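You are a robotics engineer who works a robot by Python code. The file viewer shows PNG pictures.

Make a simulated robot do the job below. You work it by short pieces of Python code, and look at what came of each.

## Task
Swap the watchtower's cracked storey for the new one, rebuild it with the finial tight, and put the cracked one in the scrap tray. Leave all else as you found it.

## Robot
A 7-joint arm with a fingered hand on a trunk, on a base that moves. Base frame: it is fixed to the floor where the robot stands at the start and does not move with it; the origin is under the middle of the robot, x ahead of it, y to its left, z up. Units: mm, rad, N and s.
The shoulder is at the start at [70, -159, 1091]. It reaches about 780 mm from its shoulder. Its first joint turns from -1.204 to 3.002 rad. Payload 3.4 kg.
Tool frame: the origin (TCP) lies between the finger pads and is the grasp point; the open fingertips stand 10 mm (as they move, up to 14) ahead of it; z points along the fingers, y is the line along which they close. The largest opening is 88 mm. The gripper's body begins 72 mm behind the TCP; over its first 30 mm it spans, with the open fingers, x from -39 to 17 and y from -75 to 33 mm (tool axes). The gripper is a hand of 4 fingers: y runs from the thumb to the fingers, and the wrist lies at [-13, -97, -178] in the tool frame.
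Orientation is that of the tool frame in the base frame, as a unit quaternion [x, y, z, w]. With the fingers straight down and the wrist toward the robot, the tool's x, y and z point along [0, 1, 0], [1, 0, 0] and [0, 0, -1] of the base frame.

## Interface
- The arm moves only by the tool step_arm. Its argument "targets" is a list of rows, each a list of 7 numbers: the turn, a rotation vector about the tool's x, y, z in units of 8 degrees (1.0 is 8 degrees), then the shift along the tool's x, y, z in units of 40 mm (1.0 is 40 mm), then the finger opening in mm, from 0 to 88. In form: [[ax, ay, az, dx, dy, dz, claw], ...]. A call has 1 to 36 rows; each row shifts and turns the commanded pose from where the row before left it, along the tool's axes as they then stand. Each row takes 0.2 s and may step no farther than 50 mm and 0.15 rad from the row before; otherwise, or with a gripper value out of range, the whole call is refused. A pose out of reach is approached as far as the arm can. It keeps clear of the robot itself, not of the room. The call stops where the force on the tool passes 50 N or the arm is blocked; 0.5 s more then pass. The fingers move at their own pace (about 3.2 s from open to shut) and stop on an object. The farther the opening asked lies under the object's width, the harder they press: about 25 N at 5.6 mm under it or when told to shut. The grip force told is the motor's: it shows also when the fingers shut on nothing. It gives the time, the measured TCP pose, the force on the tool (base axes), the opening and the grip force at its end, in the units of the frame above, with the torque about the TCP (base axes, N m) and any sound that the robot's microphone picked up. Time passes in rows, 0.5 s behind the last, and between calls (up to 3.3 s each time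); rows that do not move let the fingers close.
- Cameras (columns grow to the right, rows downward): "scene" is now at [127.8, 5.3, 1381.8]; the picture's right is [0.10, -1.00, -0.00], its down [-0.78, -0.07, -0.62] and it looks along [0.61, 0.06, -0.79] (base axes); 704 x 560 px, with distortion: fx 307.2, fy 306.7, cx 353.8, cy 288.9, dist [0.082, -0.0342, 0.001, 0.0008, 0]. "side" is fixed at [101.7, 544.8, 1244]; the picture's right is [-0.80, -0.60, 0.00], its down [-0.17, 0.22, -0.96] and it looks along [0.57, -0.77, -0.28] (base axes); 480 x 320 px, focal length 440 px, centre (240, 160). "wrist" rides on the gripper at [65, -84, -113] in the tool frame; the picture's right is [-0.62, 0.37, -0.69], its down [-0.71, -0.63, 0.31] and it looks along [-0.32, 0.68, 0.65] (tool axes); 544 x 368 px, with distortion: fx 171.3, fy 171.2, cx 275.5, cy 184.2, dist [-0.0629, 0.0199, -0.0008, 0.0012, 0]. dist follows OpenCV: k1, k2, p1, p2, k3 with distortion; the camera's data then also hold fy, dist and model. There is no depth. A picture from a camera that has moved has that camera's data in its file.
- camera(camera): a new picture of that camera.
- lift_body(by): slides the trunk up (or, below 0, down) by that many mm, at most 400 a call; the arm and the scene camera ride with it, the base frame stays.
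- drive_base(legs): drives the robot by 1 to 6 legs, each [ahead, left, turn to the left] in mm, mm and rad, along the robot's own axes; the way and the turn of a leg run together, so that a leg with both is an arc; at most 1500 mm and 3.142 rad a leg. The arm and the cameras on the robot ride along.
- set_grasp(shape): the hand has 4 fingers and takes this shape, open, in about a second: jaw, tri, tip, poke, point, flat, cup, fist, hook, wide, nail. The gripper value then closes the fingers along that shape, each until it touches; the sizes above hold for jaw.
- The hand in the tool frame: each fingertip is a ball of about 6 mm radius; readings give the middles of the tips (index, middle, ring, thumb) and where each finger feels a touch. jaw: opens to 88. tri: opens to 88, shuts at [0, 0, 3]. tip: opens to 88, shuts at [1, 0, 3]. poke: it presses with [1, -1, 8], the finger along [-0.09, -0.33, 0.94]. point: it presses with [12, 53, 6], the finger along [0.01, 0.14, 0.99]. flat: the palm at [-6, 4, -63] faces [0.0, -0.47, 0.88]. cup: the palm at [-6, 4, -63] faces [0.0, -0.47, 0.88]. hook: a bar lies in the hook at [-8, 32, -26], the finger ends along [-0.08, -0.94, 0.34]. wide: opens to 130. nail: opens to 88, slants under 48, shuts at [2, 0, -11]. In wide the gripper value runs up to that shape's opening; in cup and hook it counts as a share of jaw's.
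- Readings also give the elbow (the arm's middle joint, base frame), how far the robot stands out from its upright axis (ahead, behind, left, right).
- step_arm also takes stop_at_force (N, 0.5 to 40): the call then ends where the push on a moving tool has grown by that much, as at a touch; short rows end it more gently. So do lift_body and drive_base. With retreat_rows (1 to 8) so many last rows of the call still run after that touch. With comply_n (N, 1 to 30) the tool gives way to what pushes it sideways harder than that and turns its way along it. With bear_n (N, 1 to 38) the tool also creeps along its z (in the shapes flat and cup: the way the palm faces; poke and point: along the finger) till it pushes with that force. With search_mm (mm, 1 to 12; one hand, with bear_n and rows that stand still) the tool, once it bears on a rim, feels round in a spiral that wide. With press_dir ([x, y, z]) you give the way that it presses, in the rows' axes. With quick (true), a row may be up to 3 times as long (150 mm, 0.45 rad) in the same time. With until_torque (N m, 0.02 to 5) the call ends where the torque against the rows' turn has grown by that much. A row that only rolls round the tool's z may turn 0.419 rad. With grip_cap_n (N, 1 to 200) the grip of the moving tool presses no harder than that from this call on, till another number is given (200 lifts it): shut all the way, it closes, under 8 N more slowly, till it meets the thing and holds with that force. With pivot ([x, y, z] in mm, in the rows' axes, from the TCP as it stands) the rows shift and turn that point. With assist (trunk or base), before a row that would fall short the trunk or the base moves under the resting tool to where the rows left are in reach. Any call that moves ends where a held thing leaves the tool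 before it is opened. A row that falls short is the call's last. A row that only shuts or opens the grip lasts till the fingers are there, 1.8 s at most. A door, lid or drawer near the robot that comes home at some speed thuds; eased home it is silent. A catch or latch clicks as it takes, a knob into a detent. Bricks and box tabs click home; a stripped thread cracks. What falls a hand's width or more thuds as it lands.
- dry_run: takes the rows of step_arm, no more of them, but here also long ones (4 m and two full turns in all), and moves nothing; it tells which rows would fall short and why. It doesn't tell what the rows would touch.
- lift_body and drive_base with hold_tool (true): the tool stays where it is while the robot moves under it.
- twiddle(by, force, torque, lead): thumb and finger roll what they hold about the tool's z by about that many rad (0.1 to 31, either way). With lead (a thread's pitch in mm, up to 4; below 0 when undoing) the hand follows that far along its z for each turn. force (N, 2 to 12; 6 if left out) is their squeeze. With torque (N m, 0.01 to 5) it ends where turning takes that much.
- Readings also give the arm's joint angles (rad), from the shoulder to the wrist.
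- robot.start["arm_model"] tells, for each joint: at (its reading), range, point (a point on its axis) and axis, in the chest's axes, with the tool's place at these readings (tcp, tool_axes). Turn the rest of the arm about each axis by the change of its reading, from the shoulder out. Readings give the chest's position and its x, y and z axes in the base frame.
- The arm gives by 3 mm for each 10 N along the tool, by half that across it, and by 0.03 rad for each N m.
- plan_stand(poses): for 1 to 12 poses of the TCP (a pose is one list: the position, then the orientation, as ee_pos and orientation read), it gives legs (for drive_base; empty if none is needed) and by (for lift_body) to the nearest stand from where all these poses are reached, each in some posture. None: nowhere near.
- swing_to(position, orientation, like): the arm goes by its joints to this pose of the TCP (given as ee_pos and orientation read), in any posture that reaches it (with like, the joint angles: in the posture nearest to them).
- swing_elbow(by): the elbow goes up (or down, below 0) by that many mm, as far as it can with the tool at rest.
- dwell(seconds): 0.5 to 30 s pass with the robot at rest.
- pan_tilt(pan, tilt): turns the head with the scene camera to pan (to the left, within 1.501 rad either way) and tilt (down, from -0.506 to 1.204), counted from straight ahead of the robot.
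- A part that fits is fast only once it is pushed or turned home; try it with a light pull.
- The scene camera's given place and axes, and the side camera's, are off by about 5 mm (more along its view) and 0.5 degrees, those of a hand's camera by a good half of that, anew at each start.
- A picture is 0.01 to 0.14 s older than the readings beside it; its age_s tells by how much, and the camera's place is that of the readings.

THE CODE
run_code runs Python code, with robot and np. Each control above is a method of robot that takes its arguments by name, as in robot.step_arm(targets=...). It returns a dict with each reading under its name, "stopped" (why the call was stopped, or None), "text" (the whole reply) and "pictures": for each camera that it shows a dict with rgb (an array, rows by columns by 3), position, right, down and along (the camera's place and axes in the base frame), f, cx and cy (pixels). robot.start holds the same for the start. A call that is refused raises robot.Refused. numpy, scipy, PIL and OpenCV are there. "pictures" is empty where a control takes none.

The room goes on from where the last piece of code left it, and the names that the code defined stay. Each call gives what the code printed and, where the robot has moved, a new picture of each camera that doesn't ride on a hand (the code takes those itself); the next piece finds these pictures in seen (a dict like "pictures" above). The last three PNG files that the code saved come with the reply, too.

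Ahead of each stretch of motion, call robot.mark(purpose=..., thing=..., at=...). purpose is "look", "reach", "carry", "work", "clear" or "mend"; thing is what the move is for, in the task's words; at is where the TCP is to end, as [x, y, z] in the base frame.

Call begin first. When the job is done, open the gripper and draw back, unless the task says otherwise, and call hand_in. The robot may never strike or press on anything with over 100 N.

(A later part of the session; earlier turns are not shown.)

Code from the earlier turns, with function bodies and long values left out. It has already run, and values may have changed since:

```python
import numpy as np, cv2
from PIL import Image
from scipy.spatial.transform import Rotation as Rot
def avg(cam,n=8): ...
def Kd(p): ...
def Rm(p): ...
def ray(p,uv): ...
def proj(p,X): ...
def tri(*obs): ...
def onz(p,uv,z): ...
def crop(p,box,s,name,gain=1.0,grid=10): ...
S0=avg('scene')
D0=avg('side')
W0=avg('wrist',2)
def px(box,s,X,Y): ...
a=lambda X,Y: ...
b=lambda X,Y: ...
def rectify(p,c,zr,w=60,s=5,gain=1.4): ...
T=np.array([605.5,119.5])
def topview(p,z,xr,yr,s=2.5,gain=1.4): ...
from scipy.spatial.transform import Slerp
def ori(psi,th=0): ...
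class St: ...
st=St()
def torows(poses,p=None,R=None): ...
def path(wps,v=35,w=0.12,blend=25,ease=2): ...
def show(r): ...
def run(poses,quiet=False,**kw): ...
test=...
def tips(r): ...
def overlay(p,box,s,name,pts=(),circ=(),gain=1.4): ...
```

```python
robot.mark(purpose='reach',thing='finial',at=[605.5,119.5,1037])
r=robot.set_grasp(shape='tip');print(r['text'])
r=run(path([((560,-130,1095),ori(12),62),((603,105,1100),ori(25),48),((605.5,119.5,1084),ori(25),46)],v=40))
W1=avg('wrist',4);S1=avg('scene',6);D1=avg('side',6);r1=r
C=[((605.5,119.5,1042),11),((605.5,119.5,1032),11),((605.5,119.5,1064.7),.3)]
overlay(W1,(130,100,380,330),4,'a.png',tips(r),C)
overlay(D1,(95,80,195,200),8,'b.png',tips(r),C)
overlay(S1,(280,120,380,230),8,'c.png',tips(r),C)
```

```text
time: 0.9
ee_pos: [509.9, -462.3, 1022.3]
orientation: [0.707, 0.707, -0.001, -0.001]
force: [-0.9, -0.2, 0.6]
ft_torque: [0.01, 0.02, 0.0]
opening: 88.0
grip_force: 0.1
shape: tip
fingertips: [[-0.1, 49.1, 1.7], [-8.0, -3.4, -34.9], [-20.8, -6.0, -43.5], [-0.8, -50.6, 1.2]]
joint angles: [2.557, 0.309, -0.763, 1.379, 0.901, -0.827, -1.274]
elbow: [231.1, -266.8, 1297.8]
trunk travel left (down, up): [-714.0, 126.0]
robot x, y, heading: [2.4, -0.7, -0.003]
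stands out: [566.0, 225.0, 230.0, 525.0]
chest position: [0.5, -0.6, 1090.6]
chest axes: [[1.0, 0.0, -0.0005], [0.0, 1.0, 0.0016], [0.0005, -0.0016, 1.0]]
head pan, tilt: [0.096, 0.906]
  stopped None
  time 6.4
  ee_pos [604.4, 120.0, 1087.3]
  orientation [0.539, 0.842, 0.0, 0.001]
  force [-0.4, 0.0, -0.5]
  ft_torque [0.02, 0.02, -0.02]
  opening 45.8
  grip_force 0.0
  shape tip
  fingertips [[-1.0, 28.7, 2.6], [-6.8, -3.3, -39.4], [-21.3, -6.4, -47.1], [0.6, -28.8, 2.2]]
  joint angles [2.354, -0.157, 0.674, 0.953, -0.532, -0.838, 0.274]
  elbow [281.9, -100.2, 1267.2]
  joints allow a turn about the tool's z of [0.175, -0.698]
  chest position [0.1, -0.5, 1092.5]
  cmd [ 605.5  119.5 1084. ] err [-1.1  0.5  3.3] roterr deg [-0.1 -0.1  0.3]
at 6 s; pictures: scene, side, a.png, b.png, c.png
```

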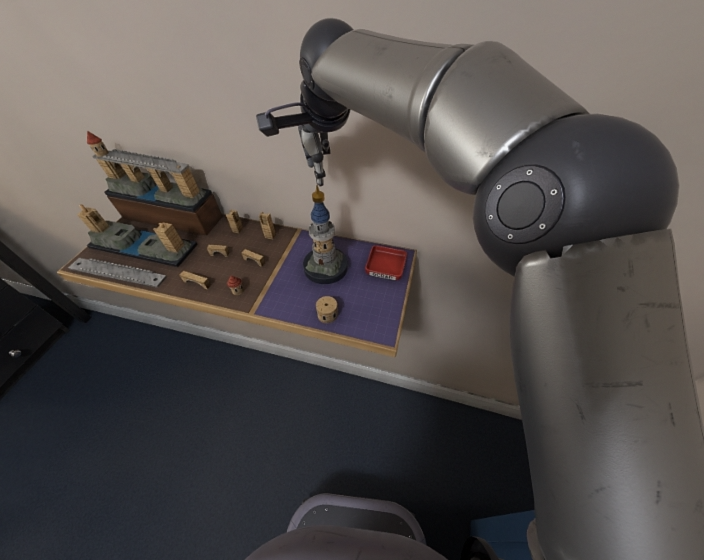

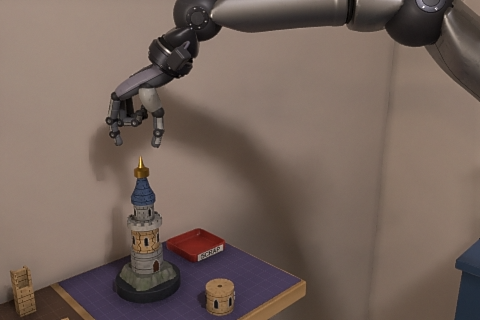

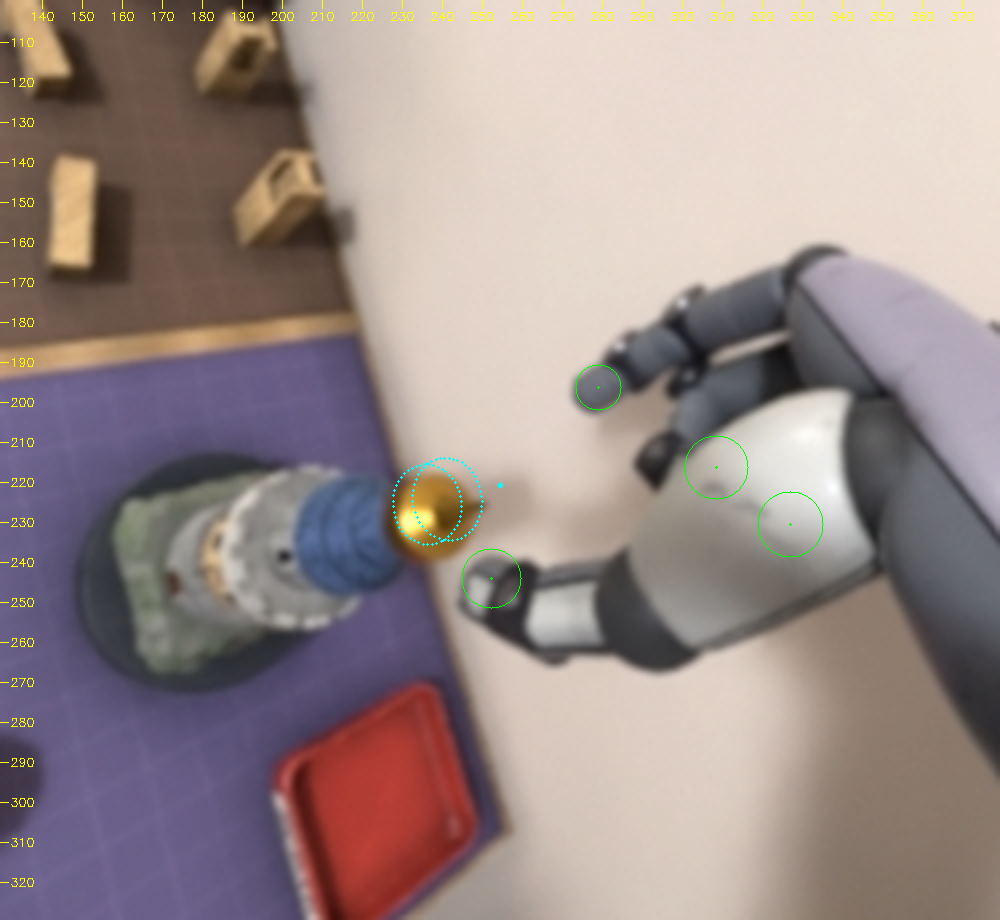

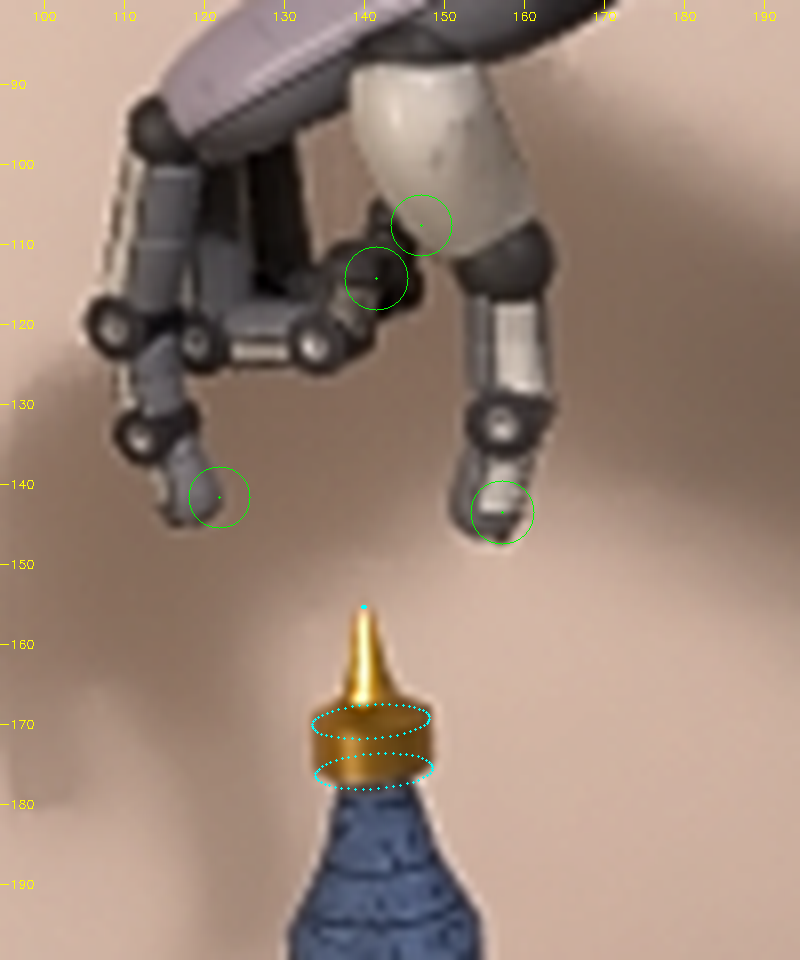

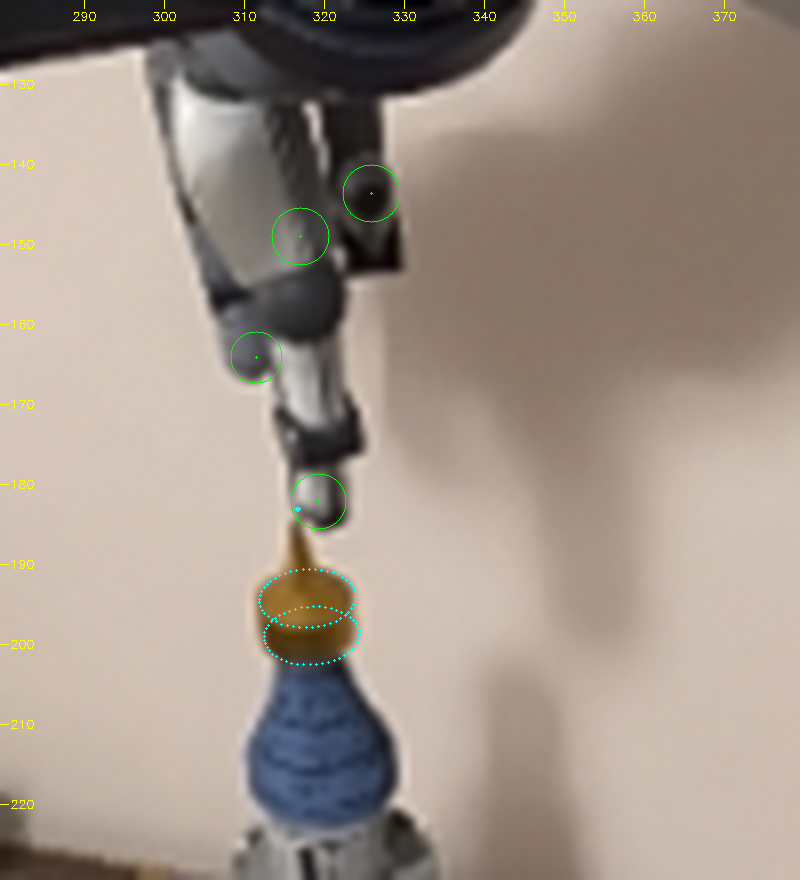

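```python
rr=robot.camera(camera='wrist');print(rr['text']);print({k:v for k,v in W1.items() if k!='rgb'});print(S1['position'])
R1=Rot.from_quat(r1['orientation']);print(R1.inv().apply(W1['position']-np.array(r1['ee_pos'])))
print(Rot.from_quat(robot.start['orientation']).inv().apply(W0['position']-np.array(robot.start['ee_pos'])))
crop(W1,(190,175,310,275),9,'a.png',1.3)
crop(W1,(60,170,270,368),5,'b.png',1.5)
```

```text
taken
{'position': array([ 500.3,  145.2, 1199.5]), 'right': array([ 0.6, -0.4,  0.7]), 'down': array([-0.3, -0.9, -0.3]), 'along': array([ 0.8, -0. , -0.7]), 'f': 171.3, 'cx': 275.5, 'cy': 184.2, 'fy': 171.2, 'dist': array([-0.1,  0. , -0. ,  0. ,  0. ]), 'model': 'radial', 'age_s': 0.025}
[ 128.1    7.1 1381.7]
[  66.3  -83.9 -112.4]
[  65.9  -85.9 -113.8]
at 6 s; pictures: a.png, b.png
```

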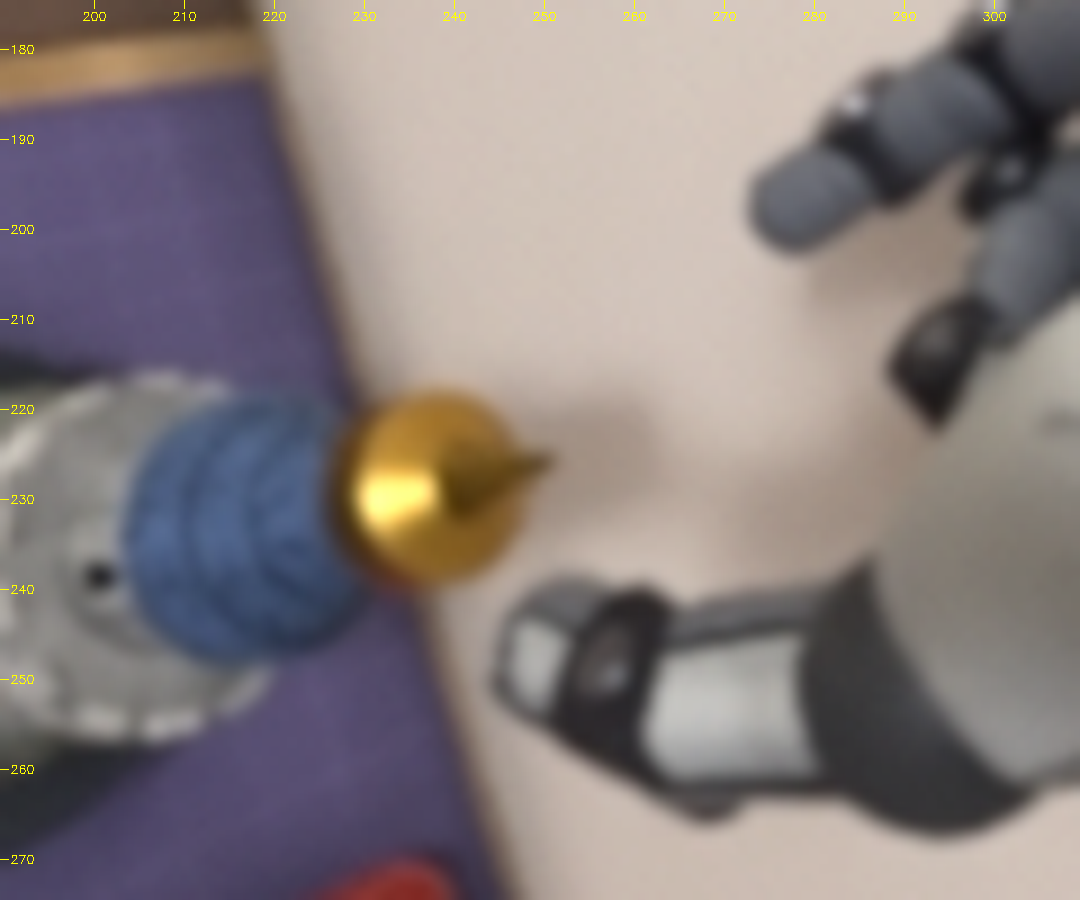

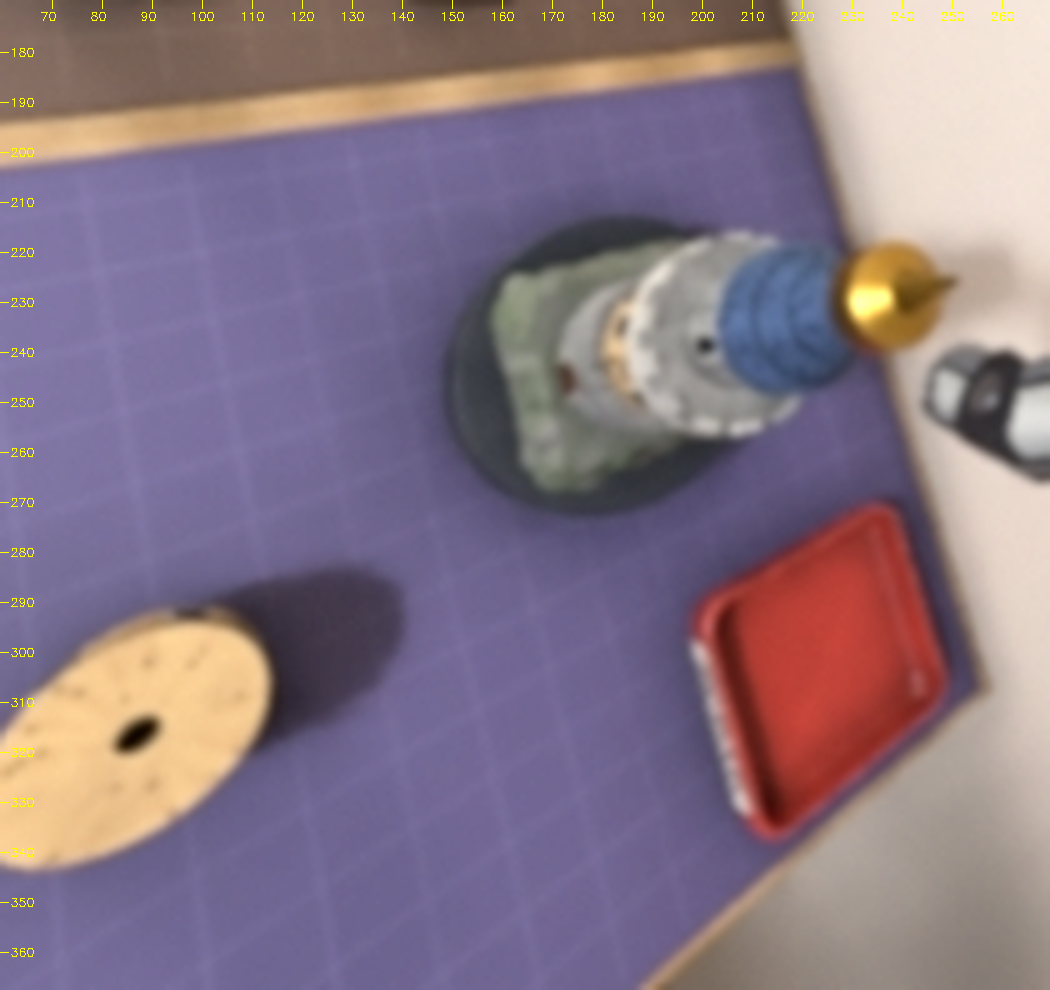

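```python
from scipy.optimize import least_squares
def adj(p,x):
    q=dict(p);M=Rm(p);M2=Rot.from_rotvec(x[3:6]).as_matrix()@M
    q['position']=np.array(p['position'])+M.T@x[:3];q['right'],q['down'],q['along']=M2;return q
t1=tips(r1);t0=tips(robot.start)
OBS=[('S',S0,'fin',(316,183.3),.5),('D',D0,'fin',(139.9,155.3),.5),('W',W1,'fin',(251.3,225.7),.7),
('S',S0,'hole',a(207,557),.3),('D',D0,'hole',b(419,462),.3),('W',W1,'hole',(87,316.4),1.),
('S',S0,'mc',a(752,897),.6),('D',D0,'mc',b(990,421),.6),
('S',S0,'ltl',a(551,293),.6),('D',D0,'ltl',b(265,243),.6),('W',W1,'ltl',(200,297.5),1.2),
('S',S0,'ltr',a(765,332),.6),('D',D0,'ltr',b(443,170),.6),('W',W1,'ltr',(209.5,333),1.2),
('W',W1,t1[0],(277.8,197.3),1.),('D',D1,t1[0],(118.2,141.5),.8),('S',S1,t1[0],(311,163.7),.8),
('W',W1,t1[3],(252.3,246),1.5),('D',D1,t1[3],(154.7,143.3),.8),('S',S1,t1[3],(319.5,182.3),.8),
('W',W0,t0[0],(282.3,182),1.5),('W',W0,t0[1],(289.8,190.5),1.5),('W',W0,t0[2],(299,198),1.5),('D',D0,t0[3],(371.3,129),.8)]
def bundle(OBS):
    names=sorted({o[2] for o in OBS if isinstance(o[2],str)})
    X0=np.concatenate([tri(*[(o[1],o[3]) for o in OBS if isinstance(o[2],str) and o[2]==n])[0] for n in names])
    sig=np.r_[[4,4,7,.006,.006,.006],[4,4,7,.006,.006,.006],[2,2,4,.004,.004,.004]]
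    ci={'S':0,'D':6,'W':12}
    def f(x):
        res=list(x[:18]/sig)
        for c,p,n,uv,s in OBS:
            X=x[18+3*names.index(n):][:3] if isinstance(n,str) else n
            res+=list((proj(adj(p,x[ci[c]:ci[c]+6]),X)[0]-uv)/s)
        return np.array(res)
    s=least_squares(f,np.r_[np.zeros(18),X0],x_scale=np.r_[sig,np.ones(len(X0))])
    cov=np.linalg.inv(s.jac.T@s.jac);sd=np.sqrt(np.diag(cov))
    for i,n in enumerate(names):print(n,s.x[18+3*i:21+3*i],sd[18+3*i:21+3*i])
    print(s.fun[:18]);print(s.fun[18:].reshape(-1,2).T)
    return {c:s.x[i:i+6] for c,i in ci.items()},{n:s.x[18+3*i:21+3*i] for i,n in enumerate(names)}
CAL,PT=bundle(OBS)
```

```text
fin [ 600.2  118.4 1065.8] [1.3 0.7 1.1]
hole [470.9  95.2 881.6] [1.3 1.1 1.8]
ltl [585.2  16.6 861.8] [2.  1.7 2.4]
ltr [575.7 -43.7 860.9] [2.  2.  2.5]
mc [409.9 -44.6 844.4] [1.9 2.3 2.7]
[ 0.1  0.3 -0.4  0.2 -0.2  0.3  0.3 -0.1  1.3  0.1 -0.2 -0.5  0.4 -1.
 -0.5  0.   0.1  0. ]
[[-0.3  0.1  0.5  0.2 -0.1 -0.3  0.  -0.2 -0.1 -0.1 -0.1 -0.1 -0.2  0.2
   0.7  0.7  0.5 -0.3 -0.2 -0.4 -0.4 -0.3 -0.7  0.1]
 [ 0.8 -0.3 -0.2  0.1 -0.1 -0.3  0.2 -0.1 -0.7  0.4  0.7  0.2 -0.1  0.3
   1.   0.1 -0.2 -0.2  0.2 -1.  -0.6 -0.6 -0.8 -0. ]]
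at 6 s; pictures: none, as the robot has not moved
```

```python
def sync():
    st.p=np.array(st.last['ee_pos'],float)
def look(n=4):
    return adj(avg('wrist',n),CAL['W']),adj(avg('side',n),CAL['D']),adj(avg('scene',n),CAL['S'])
def views(L,c,pts=(),circ=(),half=45):
    for p,nm in zip(L,'abc'):
        uv=proj(p,c)[0];d=(np.array(c)-p['position'])@p['along'];h=int(half*p['f']/d)+1
        box=(int(uv[0])-h,int(uv[1])-h,int(uv[0])+h,int(uv[1])+h);s=max(1,int(900/(2*h)))
        overlay(p,box,s,nm+'.png',pts,circ);print(nm,box,s)
sync()
r=run(path([((600.4,118.4,1070),None,42),((600.2,118.4,1041),None,36)],v=16))
L2=look();r2=r
T=np.array([600.2,118.4])
views(L2,(*T,1045),tips(r)[[0,3]],[((*T,1043),11),((*T,1033),11),((*T,1065.8),.3)])
```

```text
stopped None
  time 7.9
  ee_pos [601.1, 117.5, 1040.7]
  orientation [0.539, 0.842, 0.0, 0.001]
  force [-0.1, 0.1, -0.6]
  ft_torque [0.01, -0.01, 0.0]
  opening 32.6
  grip_force 0.1
  shape tip
  fingertips [[0.9, 22.7, 4.3], [-7.6, -3.2, -39.5], [-21.6, -5.5, -46.8], [-0.2, -25.6, 3.8]]
  joint angles [2.354, -0.15, 0.625, 1.105, -0.552, -0.686, 0.328]
  elbow [280.5, -101.4, 1268.4]
  joints allow a turn about the tool's z of [0.175, -0.873]
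  chest position [0.2, -0.6, 1092.5]
  cmd [ 600.2  118.4 1041. ] err [ 0.9 -0.9 -0.3] roterr deg [-0.1 -0.1  0.3]
a (216, 165, 320, 269) 8
b (110, 138, 170, 198) 15
c (292, 168, 342, 218) 18
at 8 s; pictures: scene, side, a.png, b.png, c.png
```

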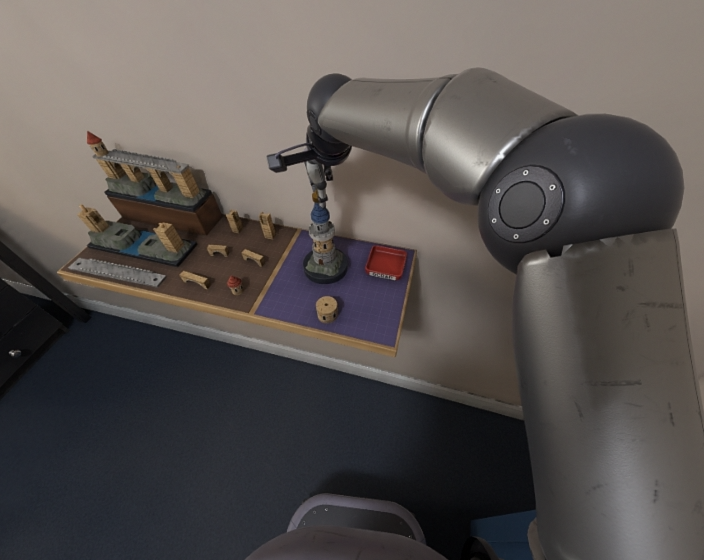

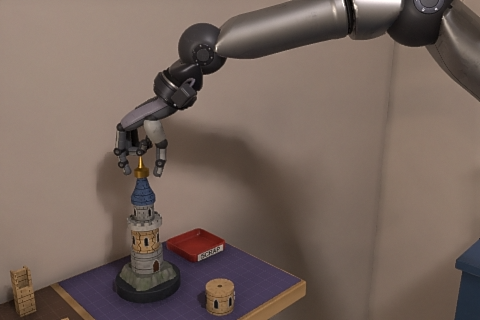

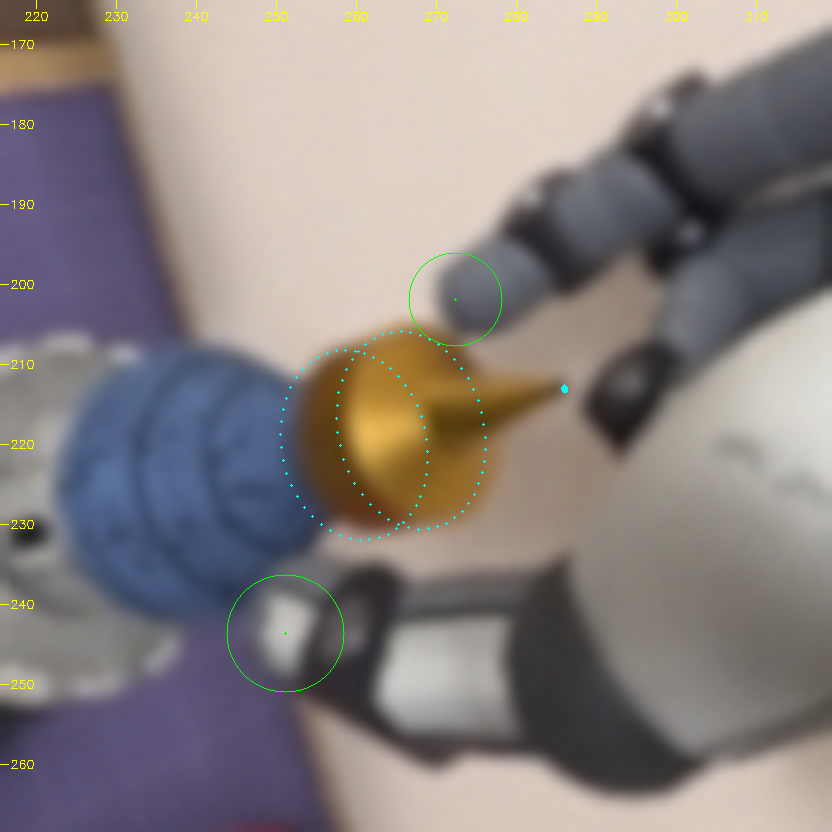

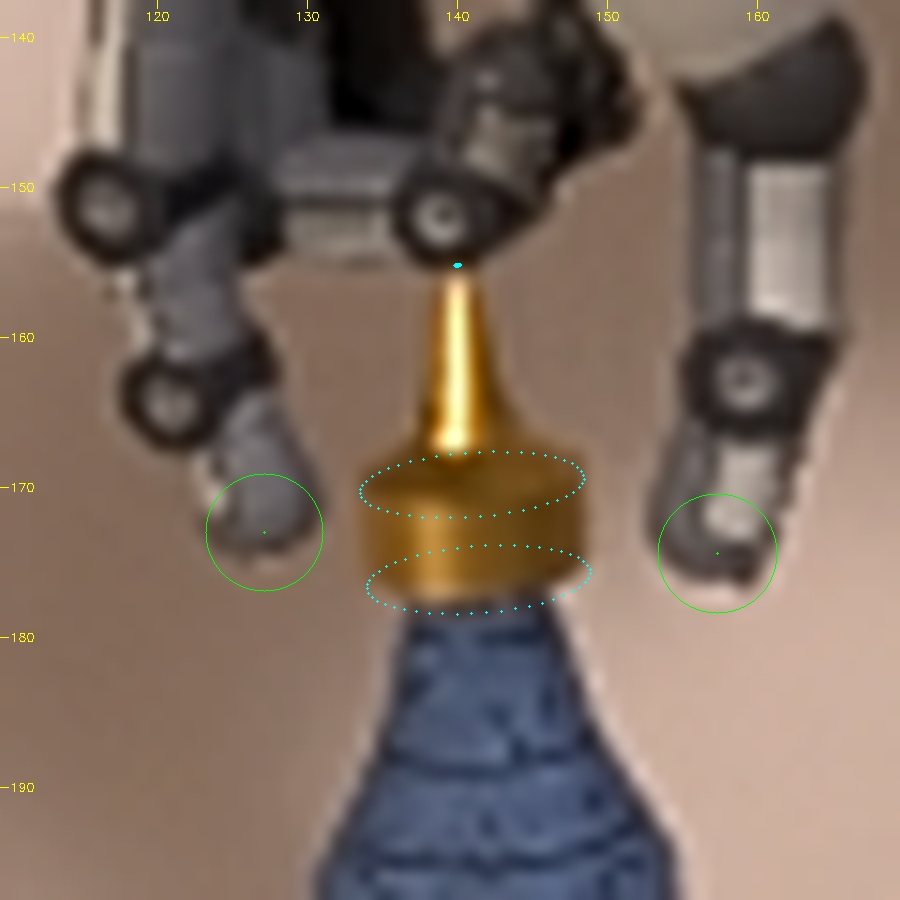

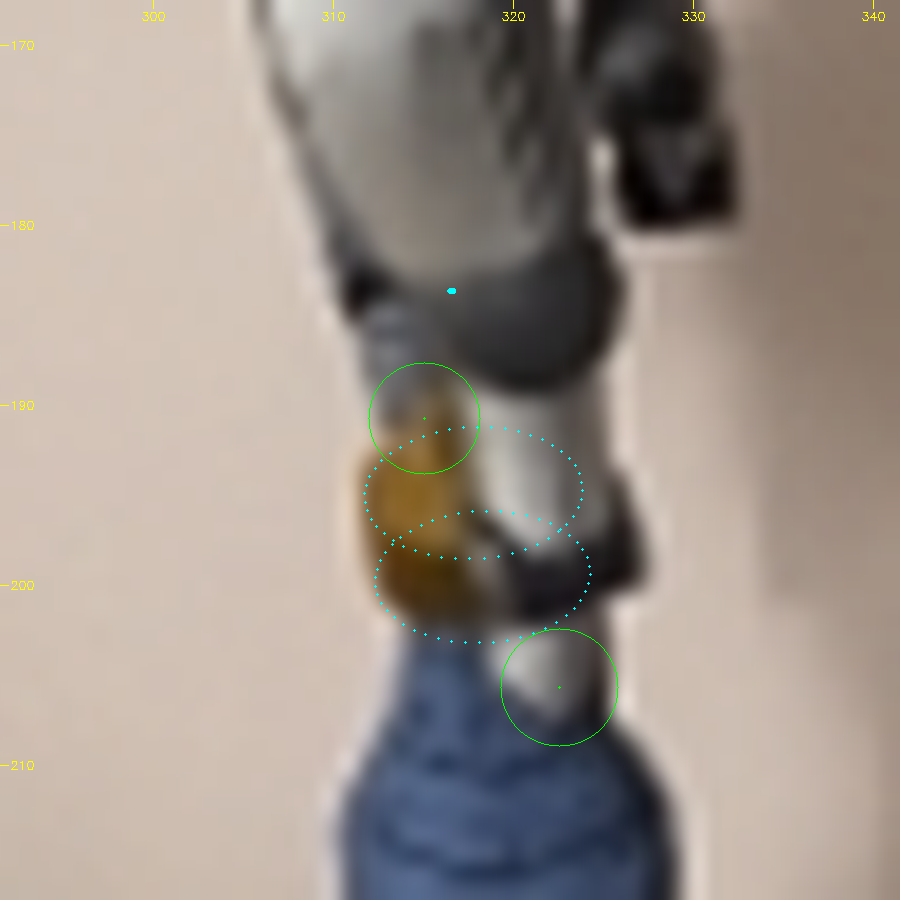

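```python
sync()
r=run([((600.5,118.6,1040.5),st.R,27)],quiet=True);print(r['ee_pos'],r['opening'],r['force'])
robot.mark(purpose='work',thing='finial',at=[600.5,118.6,1043])
r=robot.twiddle(by=-6.3,lead=-1.5,force=6);print(r['text']);st.last=r
L3=look();r3=r
views(L3,(*T,1045),tips(r)[[0,3]],[((*T,1043),11),((*T,1033),11),((*T,1065.8),.3)])
```

```text
[599.7, 119.0, 1040.9] 25.9 [0.1, -0.2, -0.6]
time: 12.1
ee_pos: [600.4, 120.6, 1040.0]
orientation: [0.301, 0.954, 0.001, -0.001]
force: [0.2, -0.1, 0.1]
ft_torque: [0.02, -0.03, -0.01]
opening: 17.3
grip_force: 5.7
shape: tip
fingertips: [[0.1, 14.7, 3.0], [-7.3, -1.4, -49.2], [-21.1, -4.2, -55.0], [1.1, -15.6, 3.1]]
touch: [[0.2, 10.6, 3.3], -, -, [1.1, -11.6, 2.3]]
joint angles: [2.135, 0.007, 0.913, 0.935, -0.527, -0.857, -0.356]
elbow: [318.2, -136.9, 1225.1]
trunk travel left (down, up): [-714.0, 126.0]
robot x, y, heading: [2.4, -0.7, -0.003]
stands out: [648.0, 225.0, 230.0, 230.0]
chest position: [0.4, -1.0, 1092.5]
chest axes: [[1.0, 0.0, -0.0011], [0.0, 1.0, 0.0007], [0.0011, -0.0007, 1.0]]
head pan, tilt: [0.096, 0.906]
fingers rolled: -0.524
strokes: 1
stopped: the arm has no room for the strokes
a (218, 166, 322, 270) 8
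b (110, 138, 170, 198) 15
c (292, 168, 342, 218) 18
at 12 s; pictures: scene, side, a.png, b.png, c.png
```

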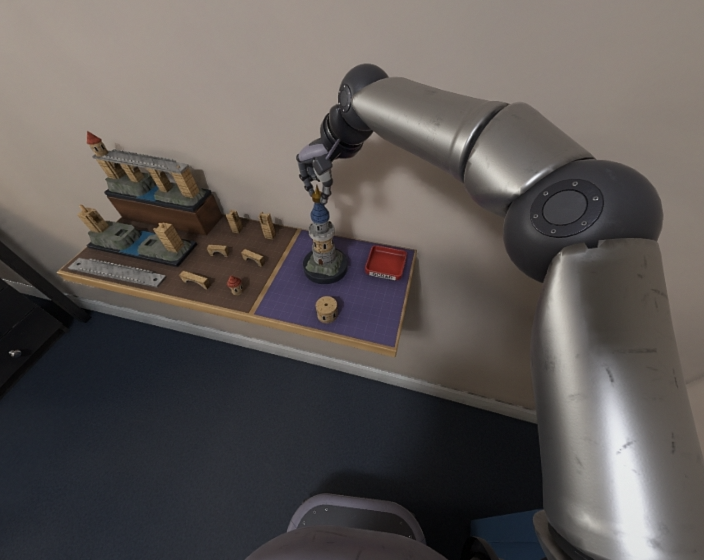

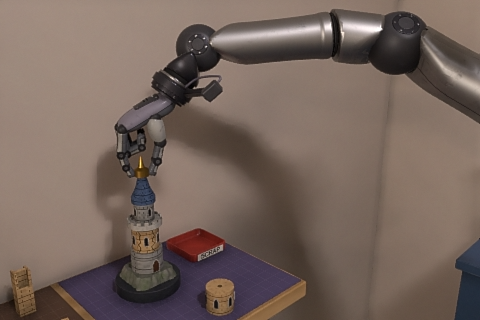

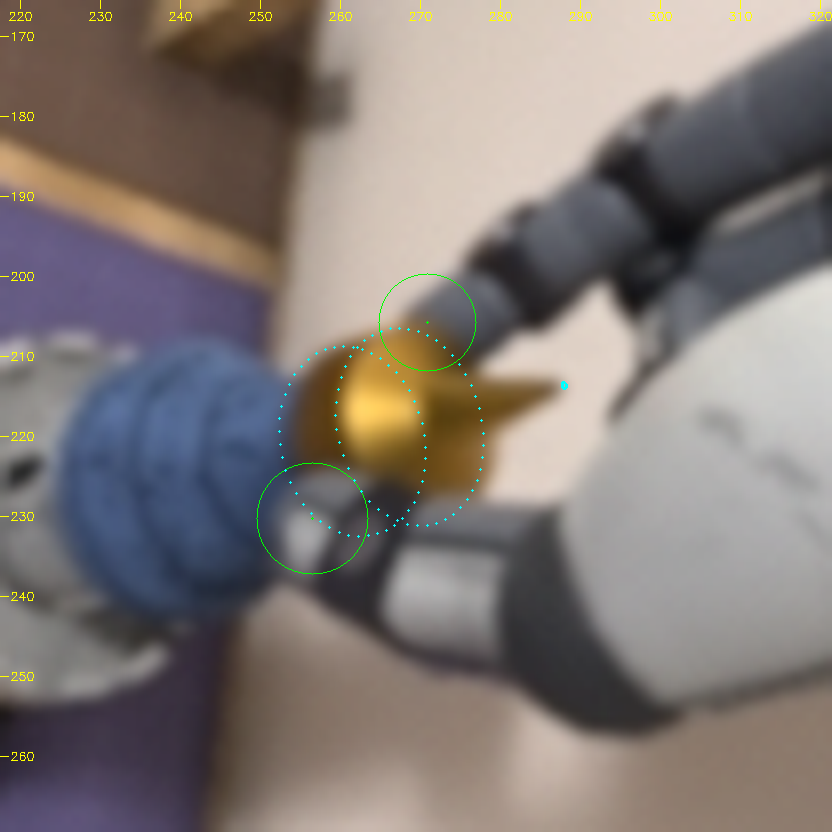

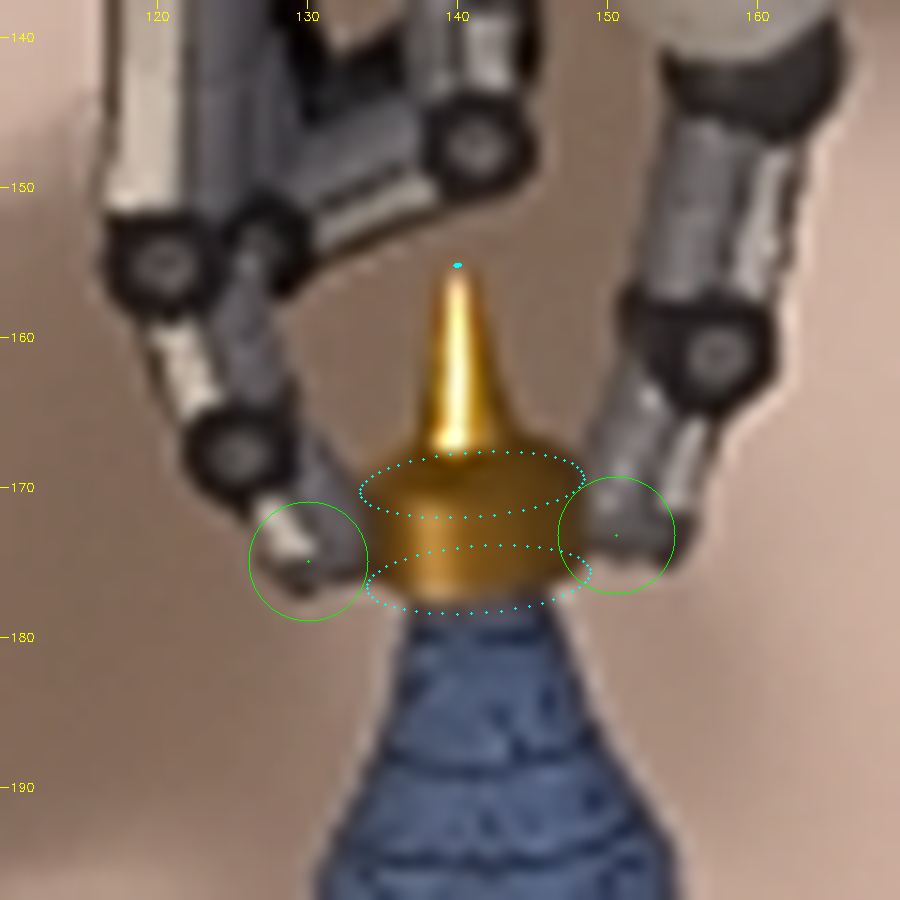

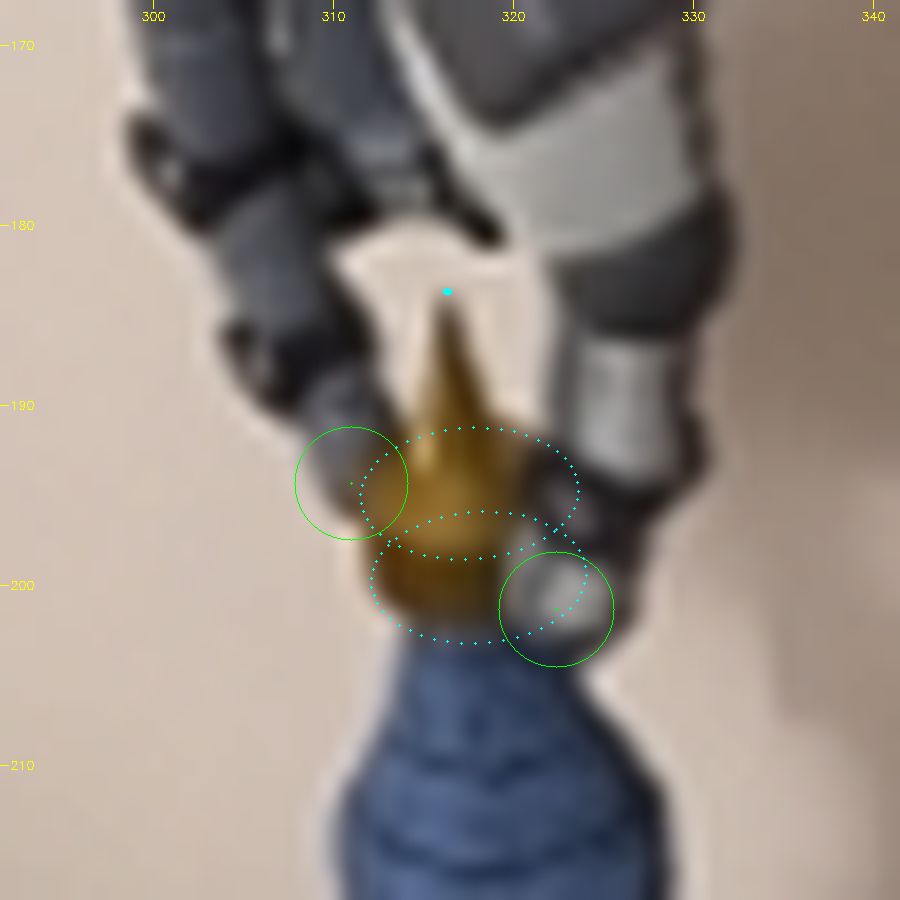

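```python
np.set_printoptions(precision=2,suppress=True,linewidth=160)
AM=robot.start['arm_model'];q0=np.array(AM['at']);RG=np.array(AM['range']);AP=np.array(AM['point']);AX=np.array(AM['axis']);AX/=np.linalg.norm(AX,axis=1)[:,None]
def fk(q):
    R=np.eye(3);t=np.zeros(3);pts=[]
    for i in range(7):
        pts.append(R@AP[i]+t)
        Ri=cv2.Rodrigues(AX[i]*(q[i]-q0[i]))[0];t=t+R@(AP[i]-Ri@AP[i]);R=R@Ri
    return R@np.array(AM['tcp'])+t,R@np.array(AM['tool_axes']).T,np.array(pts)
def ik(p,R,qi,chest):
    M=R.as_matrix()
    def f(q):
        a_,b_,_=fk(q);return np.r_[(a_+chest-p)/100,Rot.from_matrix(b_@M.T).as_rotvec(),0.01*(q-qi)]
    s=least_squares(f,np.clip(qi,RG[:,0]+.11,RG[:,1]-.11),bounds=(RG[:,0]+.1,RG[:,1]-.1));return s.x,np.linalg.norm(s.fun[:6])
for r_ in (r1,r2,r3): print(fk(np.array(r_['joint angles']))[0]+r_['chest position'],r_['ee_pos'])
for ch in [(0,0,1092),(60,200,1092),(60,280,1092),(60,280,1200)]:
    print(ch)
    for ps in (range(20,101,20),range(0,-101,-20)):
        q=np.array(r2['joint angles'])
        for psi in ps:
            q,e=ik(np.array([600,119,1041]),ori(psi),q,np.array(ch));print('  ',psi,q,round(e,3),fk(q)[2][3])
for rng in [(-30,0,30,60,90),(-60,-30,0,30,60),(-80,-40,0,40,70)]:
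    print(rng,robot.plan_stand(poses=[[600,119,1041]+list(ori(p).as_quat()) for p in rng])['text'])
st.p=np.array(r3['ee_pos']);st.R=Rot.from_quat(r3['orientation'])
print(robot.dry_run(targets=torows([(st.p,ori(p),30) for p in range(45,-70,-10)]))['text'])
print(robot.dry_run(targets=torows([(st.p,ori(p),30) for p in range(65,120,10)]))['text'])
```

```text
[ 603.45  122.61 1088.41] [604.4, 120.0, 1087.3]
[ 599.84  119.88 1043.62] [601.1, 117.5, 1040.7]
[ 599.76  120.34 1043.08] [600.4, 120.6, 1040.0]
(0, 0, 1092)
   20 [ 2.38 -0.19  0.58  1.11 -0.54 -0.69  0.43] 0.0 [274.88 -89.11 180.03]
   40 [ 2.25 -0.04  0.77  1.06 -0.55 -0.73 -0.02] 0.0 [ 299.06 -126.24  159.81]
   60 [ 2.09  0.01  0.95  0.88 -0.5  -0.91 -0.48] 0.0 [ 320.16 -137.19  126.15]
   80 [ 1.92 -0.11  1.08  0.47 -0.43 -1.26 -0.94] 0.0 [ 332.24 -101.32   83.3 ]
   100 [ 1.84 -0.21  1.12  0.2  -0.4  -1.46 -1.31] 0.123 [330.69 -72.52  60.72]
   0 [ 2.39 -0.3   0.53  1.06 -0.66 -0.82  0.88] 0.0 [266.14 -59.95 176.37]
   -20 [ 2.25 -0.3   0.74  0.88 -1.03 -1.17  1.3 ] 0.0 [286.45 -55.35 147.49]
   -40 [ 1.86 -0.3   1.53  0.61 -1.96 -1.7   1.52] 0.032 [317.46 -46.68  73.48]
   -60 [ 1.84 -0.3   1.57  0.62 -1.99 -1.79  1.83] 0.182 [318.35 -46.66  70.37]
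   -80 [ 1.85 -0.3   1.57  0.59 -1.92 -1.84  2.12] 0.328 [318.16 -46.66  71.03]
   -100 [ 1.85 -0.3   1.57  0.55 -1.81 -1.88  2.43] 0.458 [317.74 -46.66  72.48]
(60, 200, 1092)
   20 [ 2.72  0.33  0.37  1.78 -0.64 -0.47  0.23] 0.0 [ 203.42 -236.5   234.64]
   40 [ 2.57  0.55  0.57  1.68 -0.63 -0.63 -0.21] 0.0 [ 223.11 -289.78  195.05]
   60 [ 2.39  0.64  0.76  1.54 -0.55 -0.85 -0.65] 0.0 [ 245.04 -308.84  159.24]
   80 [ 2.24  0.62  0.91  1.34 -0.46 -1.11 -1.03] 0.0 [ 269.21 -302.02  135.19]
   100 [ 2.11  0.53  1.01  1.11 -0.41 -1.39 -1.36] 0.0 [ 294.55 -277.79  117.98]
   0 [ 2.81  0.03  0.22  1.8  -0.5  -0.42  0.57] 0.0 [ 187.24 -158.    255.85]
   -20 [ 2.83 -0.22  0.14  1.76 -0.38 -0.51  0.88] 0.0 [180.4  -92.82 250.77]
   -40 [ 2.78 -0.3   0.15  1.66 -0.45 -0.74  1.27] 0.0 [189.48 -69.69 239.31]
   -60 [ 2.68 -0.3   0.19  1.5  -0.53 -1.04  1.62] 0.0 [211.99 -68.64 226.17]
   -80 [ 2.55 -0.3   0.19  1.31 -0.51 -1.34  1.88] 0.0 [239.65 -68.53 206.05]
   -100 [ 2.41 -0.3   0.16  1.07 -0.45 -1.61  2.1 ] 0.0 [268.37 -69.4  178.81]
(60, 280, 1092)
   20 [ 2.75  0.54  0.29  1.77 -0.69 -0.54  0.05] 0.0 [ 187.49 -293.03  216.51]
   40 [ 2.61  0.73  0.49  1.65 -0.63 -0.73 -0.4 ] 0.0 [ 202.03 -333.03  175.24]
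   60 [ 2.43  0.78  0.68  1.48 -0.52 -0.96 -0.83] 0.0 [ 223.63 -341.31  146.62]
   80 [ 2.28  0.74  0.81  1.28 -0.43 -1.23 -1.19] 0.0 [ 250.55 -329.35  129.26]
   100 [ 2.14  0.63  0.9   1.04 -0.38 -1.51 -1.52] 0.0 [ 279.93 -303.58  115.75]
   0 [ 2.83  0.22  0.11  1.83 -0.57 -0.41  0.41] 0.0 [ 180.76 -215.44  252.07]
   -20 [ 2.83 -0.05  0.01  1.82 -0.44 -0.44  0.74] 0.0 [ 181.75 -141.3   257.83]
   -40 [ 2.79 -0.26 -0.06  1.75 -0.33 -0.6   1.03] 0.0 [189.55 -86.56 244.79]
   -60 [ 2.71 -0.3  -0.05  1.62 -0.39 -0.86  1.4 ] 0.0 [206.45 -74.92 231.91]
   -80 [ 2.6  -0.3  -0.05  1.44 -0.4  -1.15  1.68] 0.0 [230.83 -74.93 215.61]
   -100 [ 2.47 -0.3  -0.09  1.23 -0.33 -1.43  1.91] 0.0 [258.36 -76.32 192.45]
(60, 280, 1200)
   20 [ 2.56  0.46  0.17  1.86 -0.76 -0.19  0.12] 0.0 [ 231.   -275.66  197.75]
   40 [ 2.41  0.75  0.44  1.74 -0.74 -0.46 -0.4 ] 0.0 [ 229.62 -339.55  142.31]
   60 [ 2.23  0.84  0.68  1.58 -0.62 -0.74 -0.88] 0.0 [ 241.05 -353.92  104.72]
   80 [ 2.07  0.8   0.83  1.38 -0.51 -1.02 -1.27] 0.0 [ 262.29 -343.38   85.06]
   100 [ 1.96  0.7   0.92  1.16 -0.47 -1.31 -1.59] 0.0 [ 287.76 -319.27   71.73]
   0 [ 2.61  0.07 -0.01  1.92 -0.49 -0.05  0.42] 0.0 [ 235.47 -177.22  226.55]
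   -20 [ 2.6  -0.23 -0.1   1.92 -0.26 -0.1   0.71] 0.0 [234.78 -96.96 219.86]
   -40 [ 2.57 -0.3  -0.06  1.84 -0.6  -0.34  1.4 ] 0.0 [237.6  -75.45 210.56]
   -60 [ 2.51 -0.3  -0.02  1.71 -0.61 -0.65  1.71] 0.0 [249.52 -74.22 199.92]
   -80 [ 2.42 -0.3  -0.02  1.54 -0.51 -0.94  1.91] 0.0 [266.97 -74.2  182.62]
   -100 [ 2.31 -0.3  -0.06  1.34 -0.38 -1.21  2.09] 0.0 [286.7  -75.67 159.31]
(-30, 0, 30, 60, 90) legs: [[150.0, 0.0, 0.0]]
by: 0.0
(-60, -30, 0, 30, 60) legs: [[75.0, 150.0, 0.0]]
by: 0.0
(-80, -40, 0, 40, 70) legs: [[150.0, 150.0, 0.0]]
by: 0.0
would fall short: row 10, 11, 12 (row 10: the arm would meet the robot's body; short by 0.0 mm and 0.122 rad; no clear posture reaches the last pose from here; it does with the base 141.0 mm ahead and 141.0 to the left; with assist the robot looks for a place from which the rows are in reach)
fingertips at the last pose, as now bent (base frame): [[607.0, 106.0, 1038.0], [593.0, 119.0, 1091.0], [579.0, 115.0, 1095.0], [595.0, 134.0, 1038.0]]
would fall short: row 4, 5, 6 (row 4: the arm is stretched; short by 2.0 mm and 0.175 rad; no clear posture reaches the last pose from here; it does with the base 200.0 mm ahead and 0.0 to the left; with assist the robot looks for a place from which the rows are in reach)
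fingertips at the last pose, as now bent (base frame): [[594.0, 133.0, 1038.0], [607.0, 121.0, 1091.0], [621.0, 125.0, 1096.0], [606.0, 106.0, 1038.0]]
at 12 s; pictures: scene, side
```

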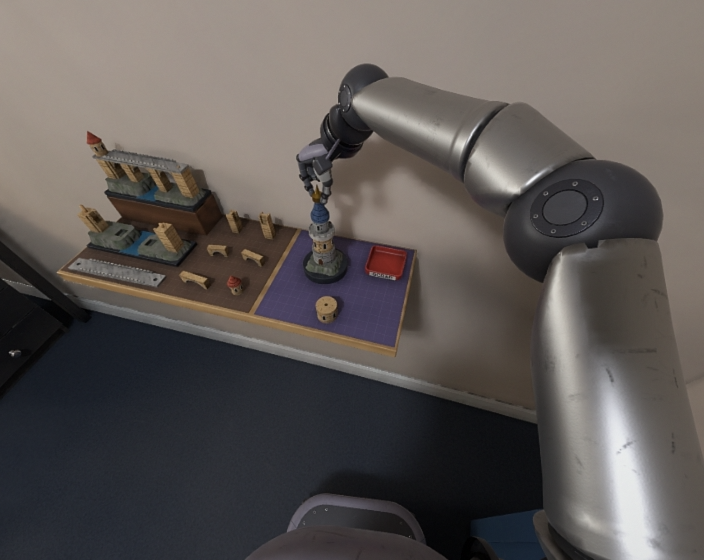

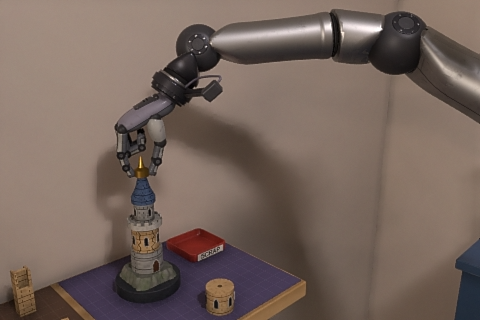

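```python
st.g=22
robot.mark(purpose='mend',thing='finial',at=[600.3,119,1056])
r=run([((600.3,119,1040.5),st.R,32),((600.3,119,1042),st.R,36),((600.3,119,1048),st.R,42),((600.3,119,1056),st.R,42)],quiet=True);print(r['ee_pos'],r['opening'],r['force'])
r=robot.drive_base(legs=[[60,200,0]],hold_tool=True);print(r['text']);st.last=r
L4=look();r4=r
views(L4,(*T,1045),tips(r)[[0,3]],[((*T,1043),11),((*T,1033),11),((*T,1065.8),.3)])
```

```text
[599.9, 118.2, 1056.9] 41.3 [0.3, -0.1, 0.2]
time: 18.2
ee_pos: [600.6, 117.0, 1056.9]
orientation: [0.304, 0.953, 0.001, -0.002]
force: [0.1, 0.5, -0.2]
ft_torque: [0.02, 0.0, -0.04]
opening: 41.7
grip_force: 0.1
shape: tip
fingertips: [[0.4, 27.7, 3.1], [-7.3, -2.7, -39.3], [-21.0, -5.9, -45.1], [-0.3, -27.9, 3.0]]
joint angles: [2.48, 0.607, 0.698, 1.557, -0.52, -0.819, -0.555]
elbow: [295.3, -104.4, 1268.0]
trunk travel left (down, up): [-714.0, 126.0]
robot x, y, heading: [61.6, 198.9, -0.005]
stands out: [586.0, 245.0, 261.0, 382.0]
chest position: [61.5, 199.4, 1090.4]
chest axes: [[1.0, -0.0031, -0.0005], [0.0031, 1.0, 0.0013], [0.0005, -0.0013, 1.0]]
head pan, tilt: [0.096, 0.906]
a (210, 169, 306, 265) 9
b (110, 138, 170, 198) 15
c (401, 196, 455, 250) 16
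at 18 s; pictures: scene, side, a.png, b.png, c.png
```

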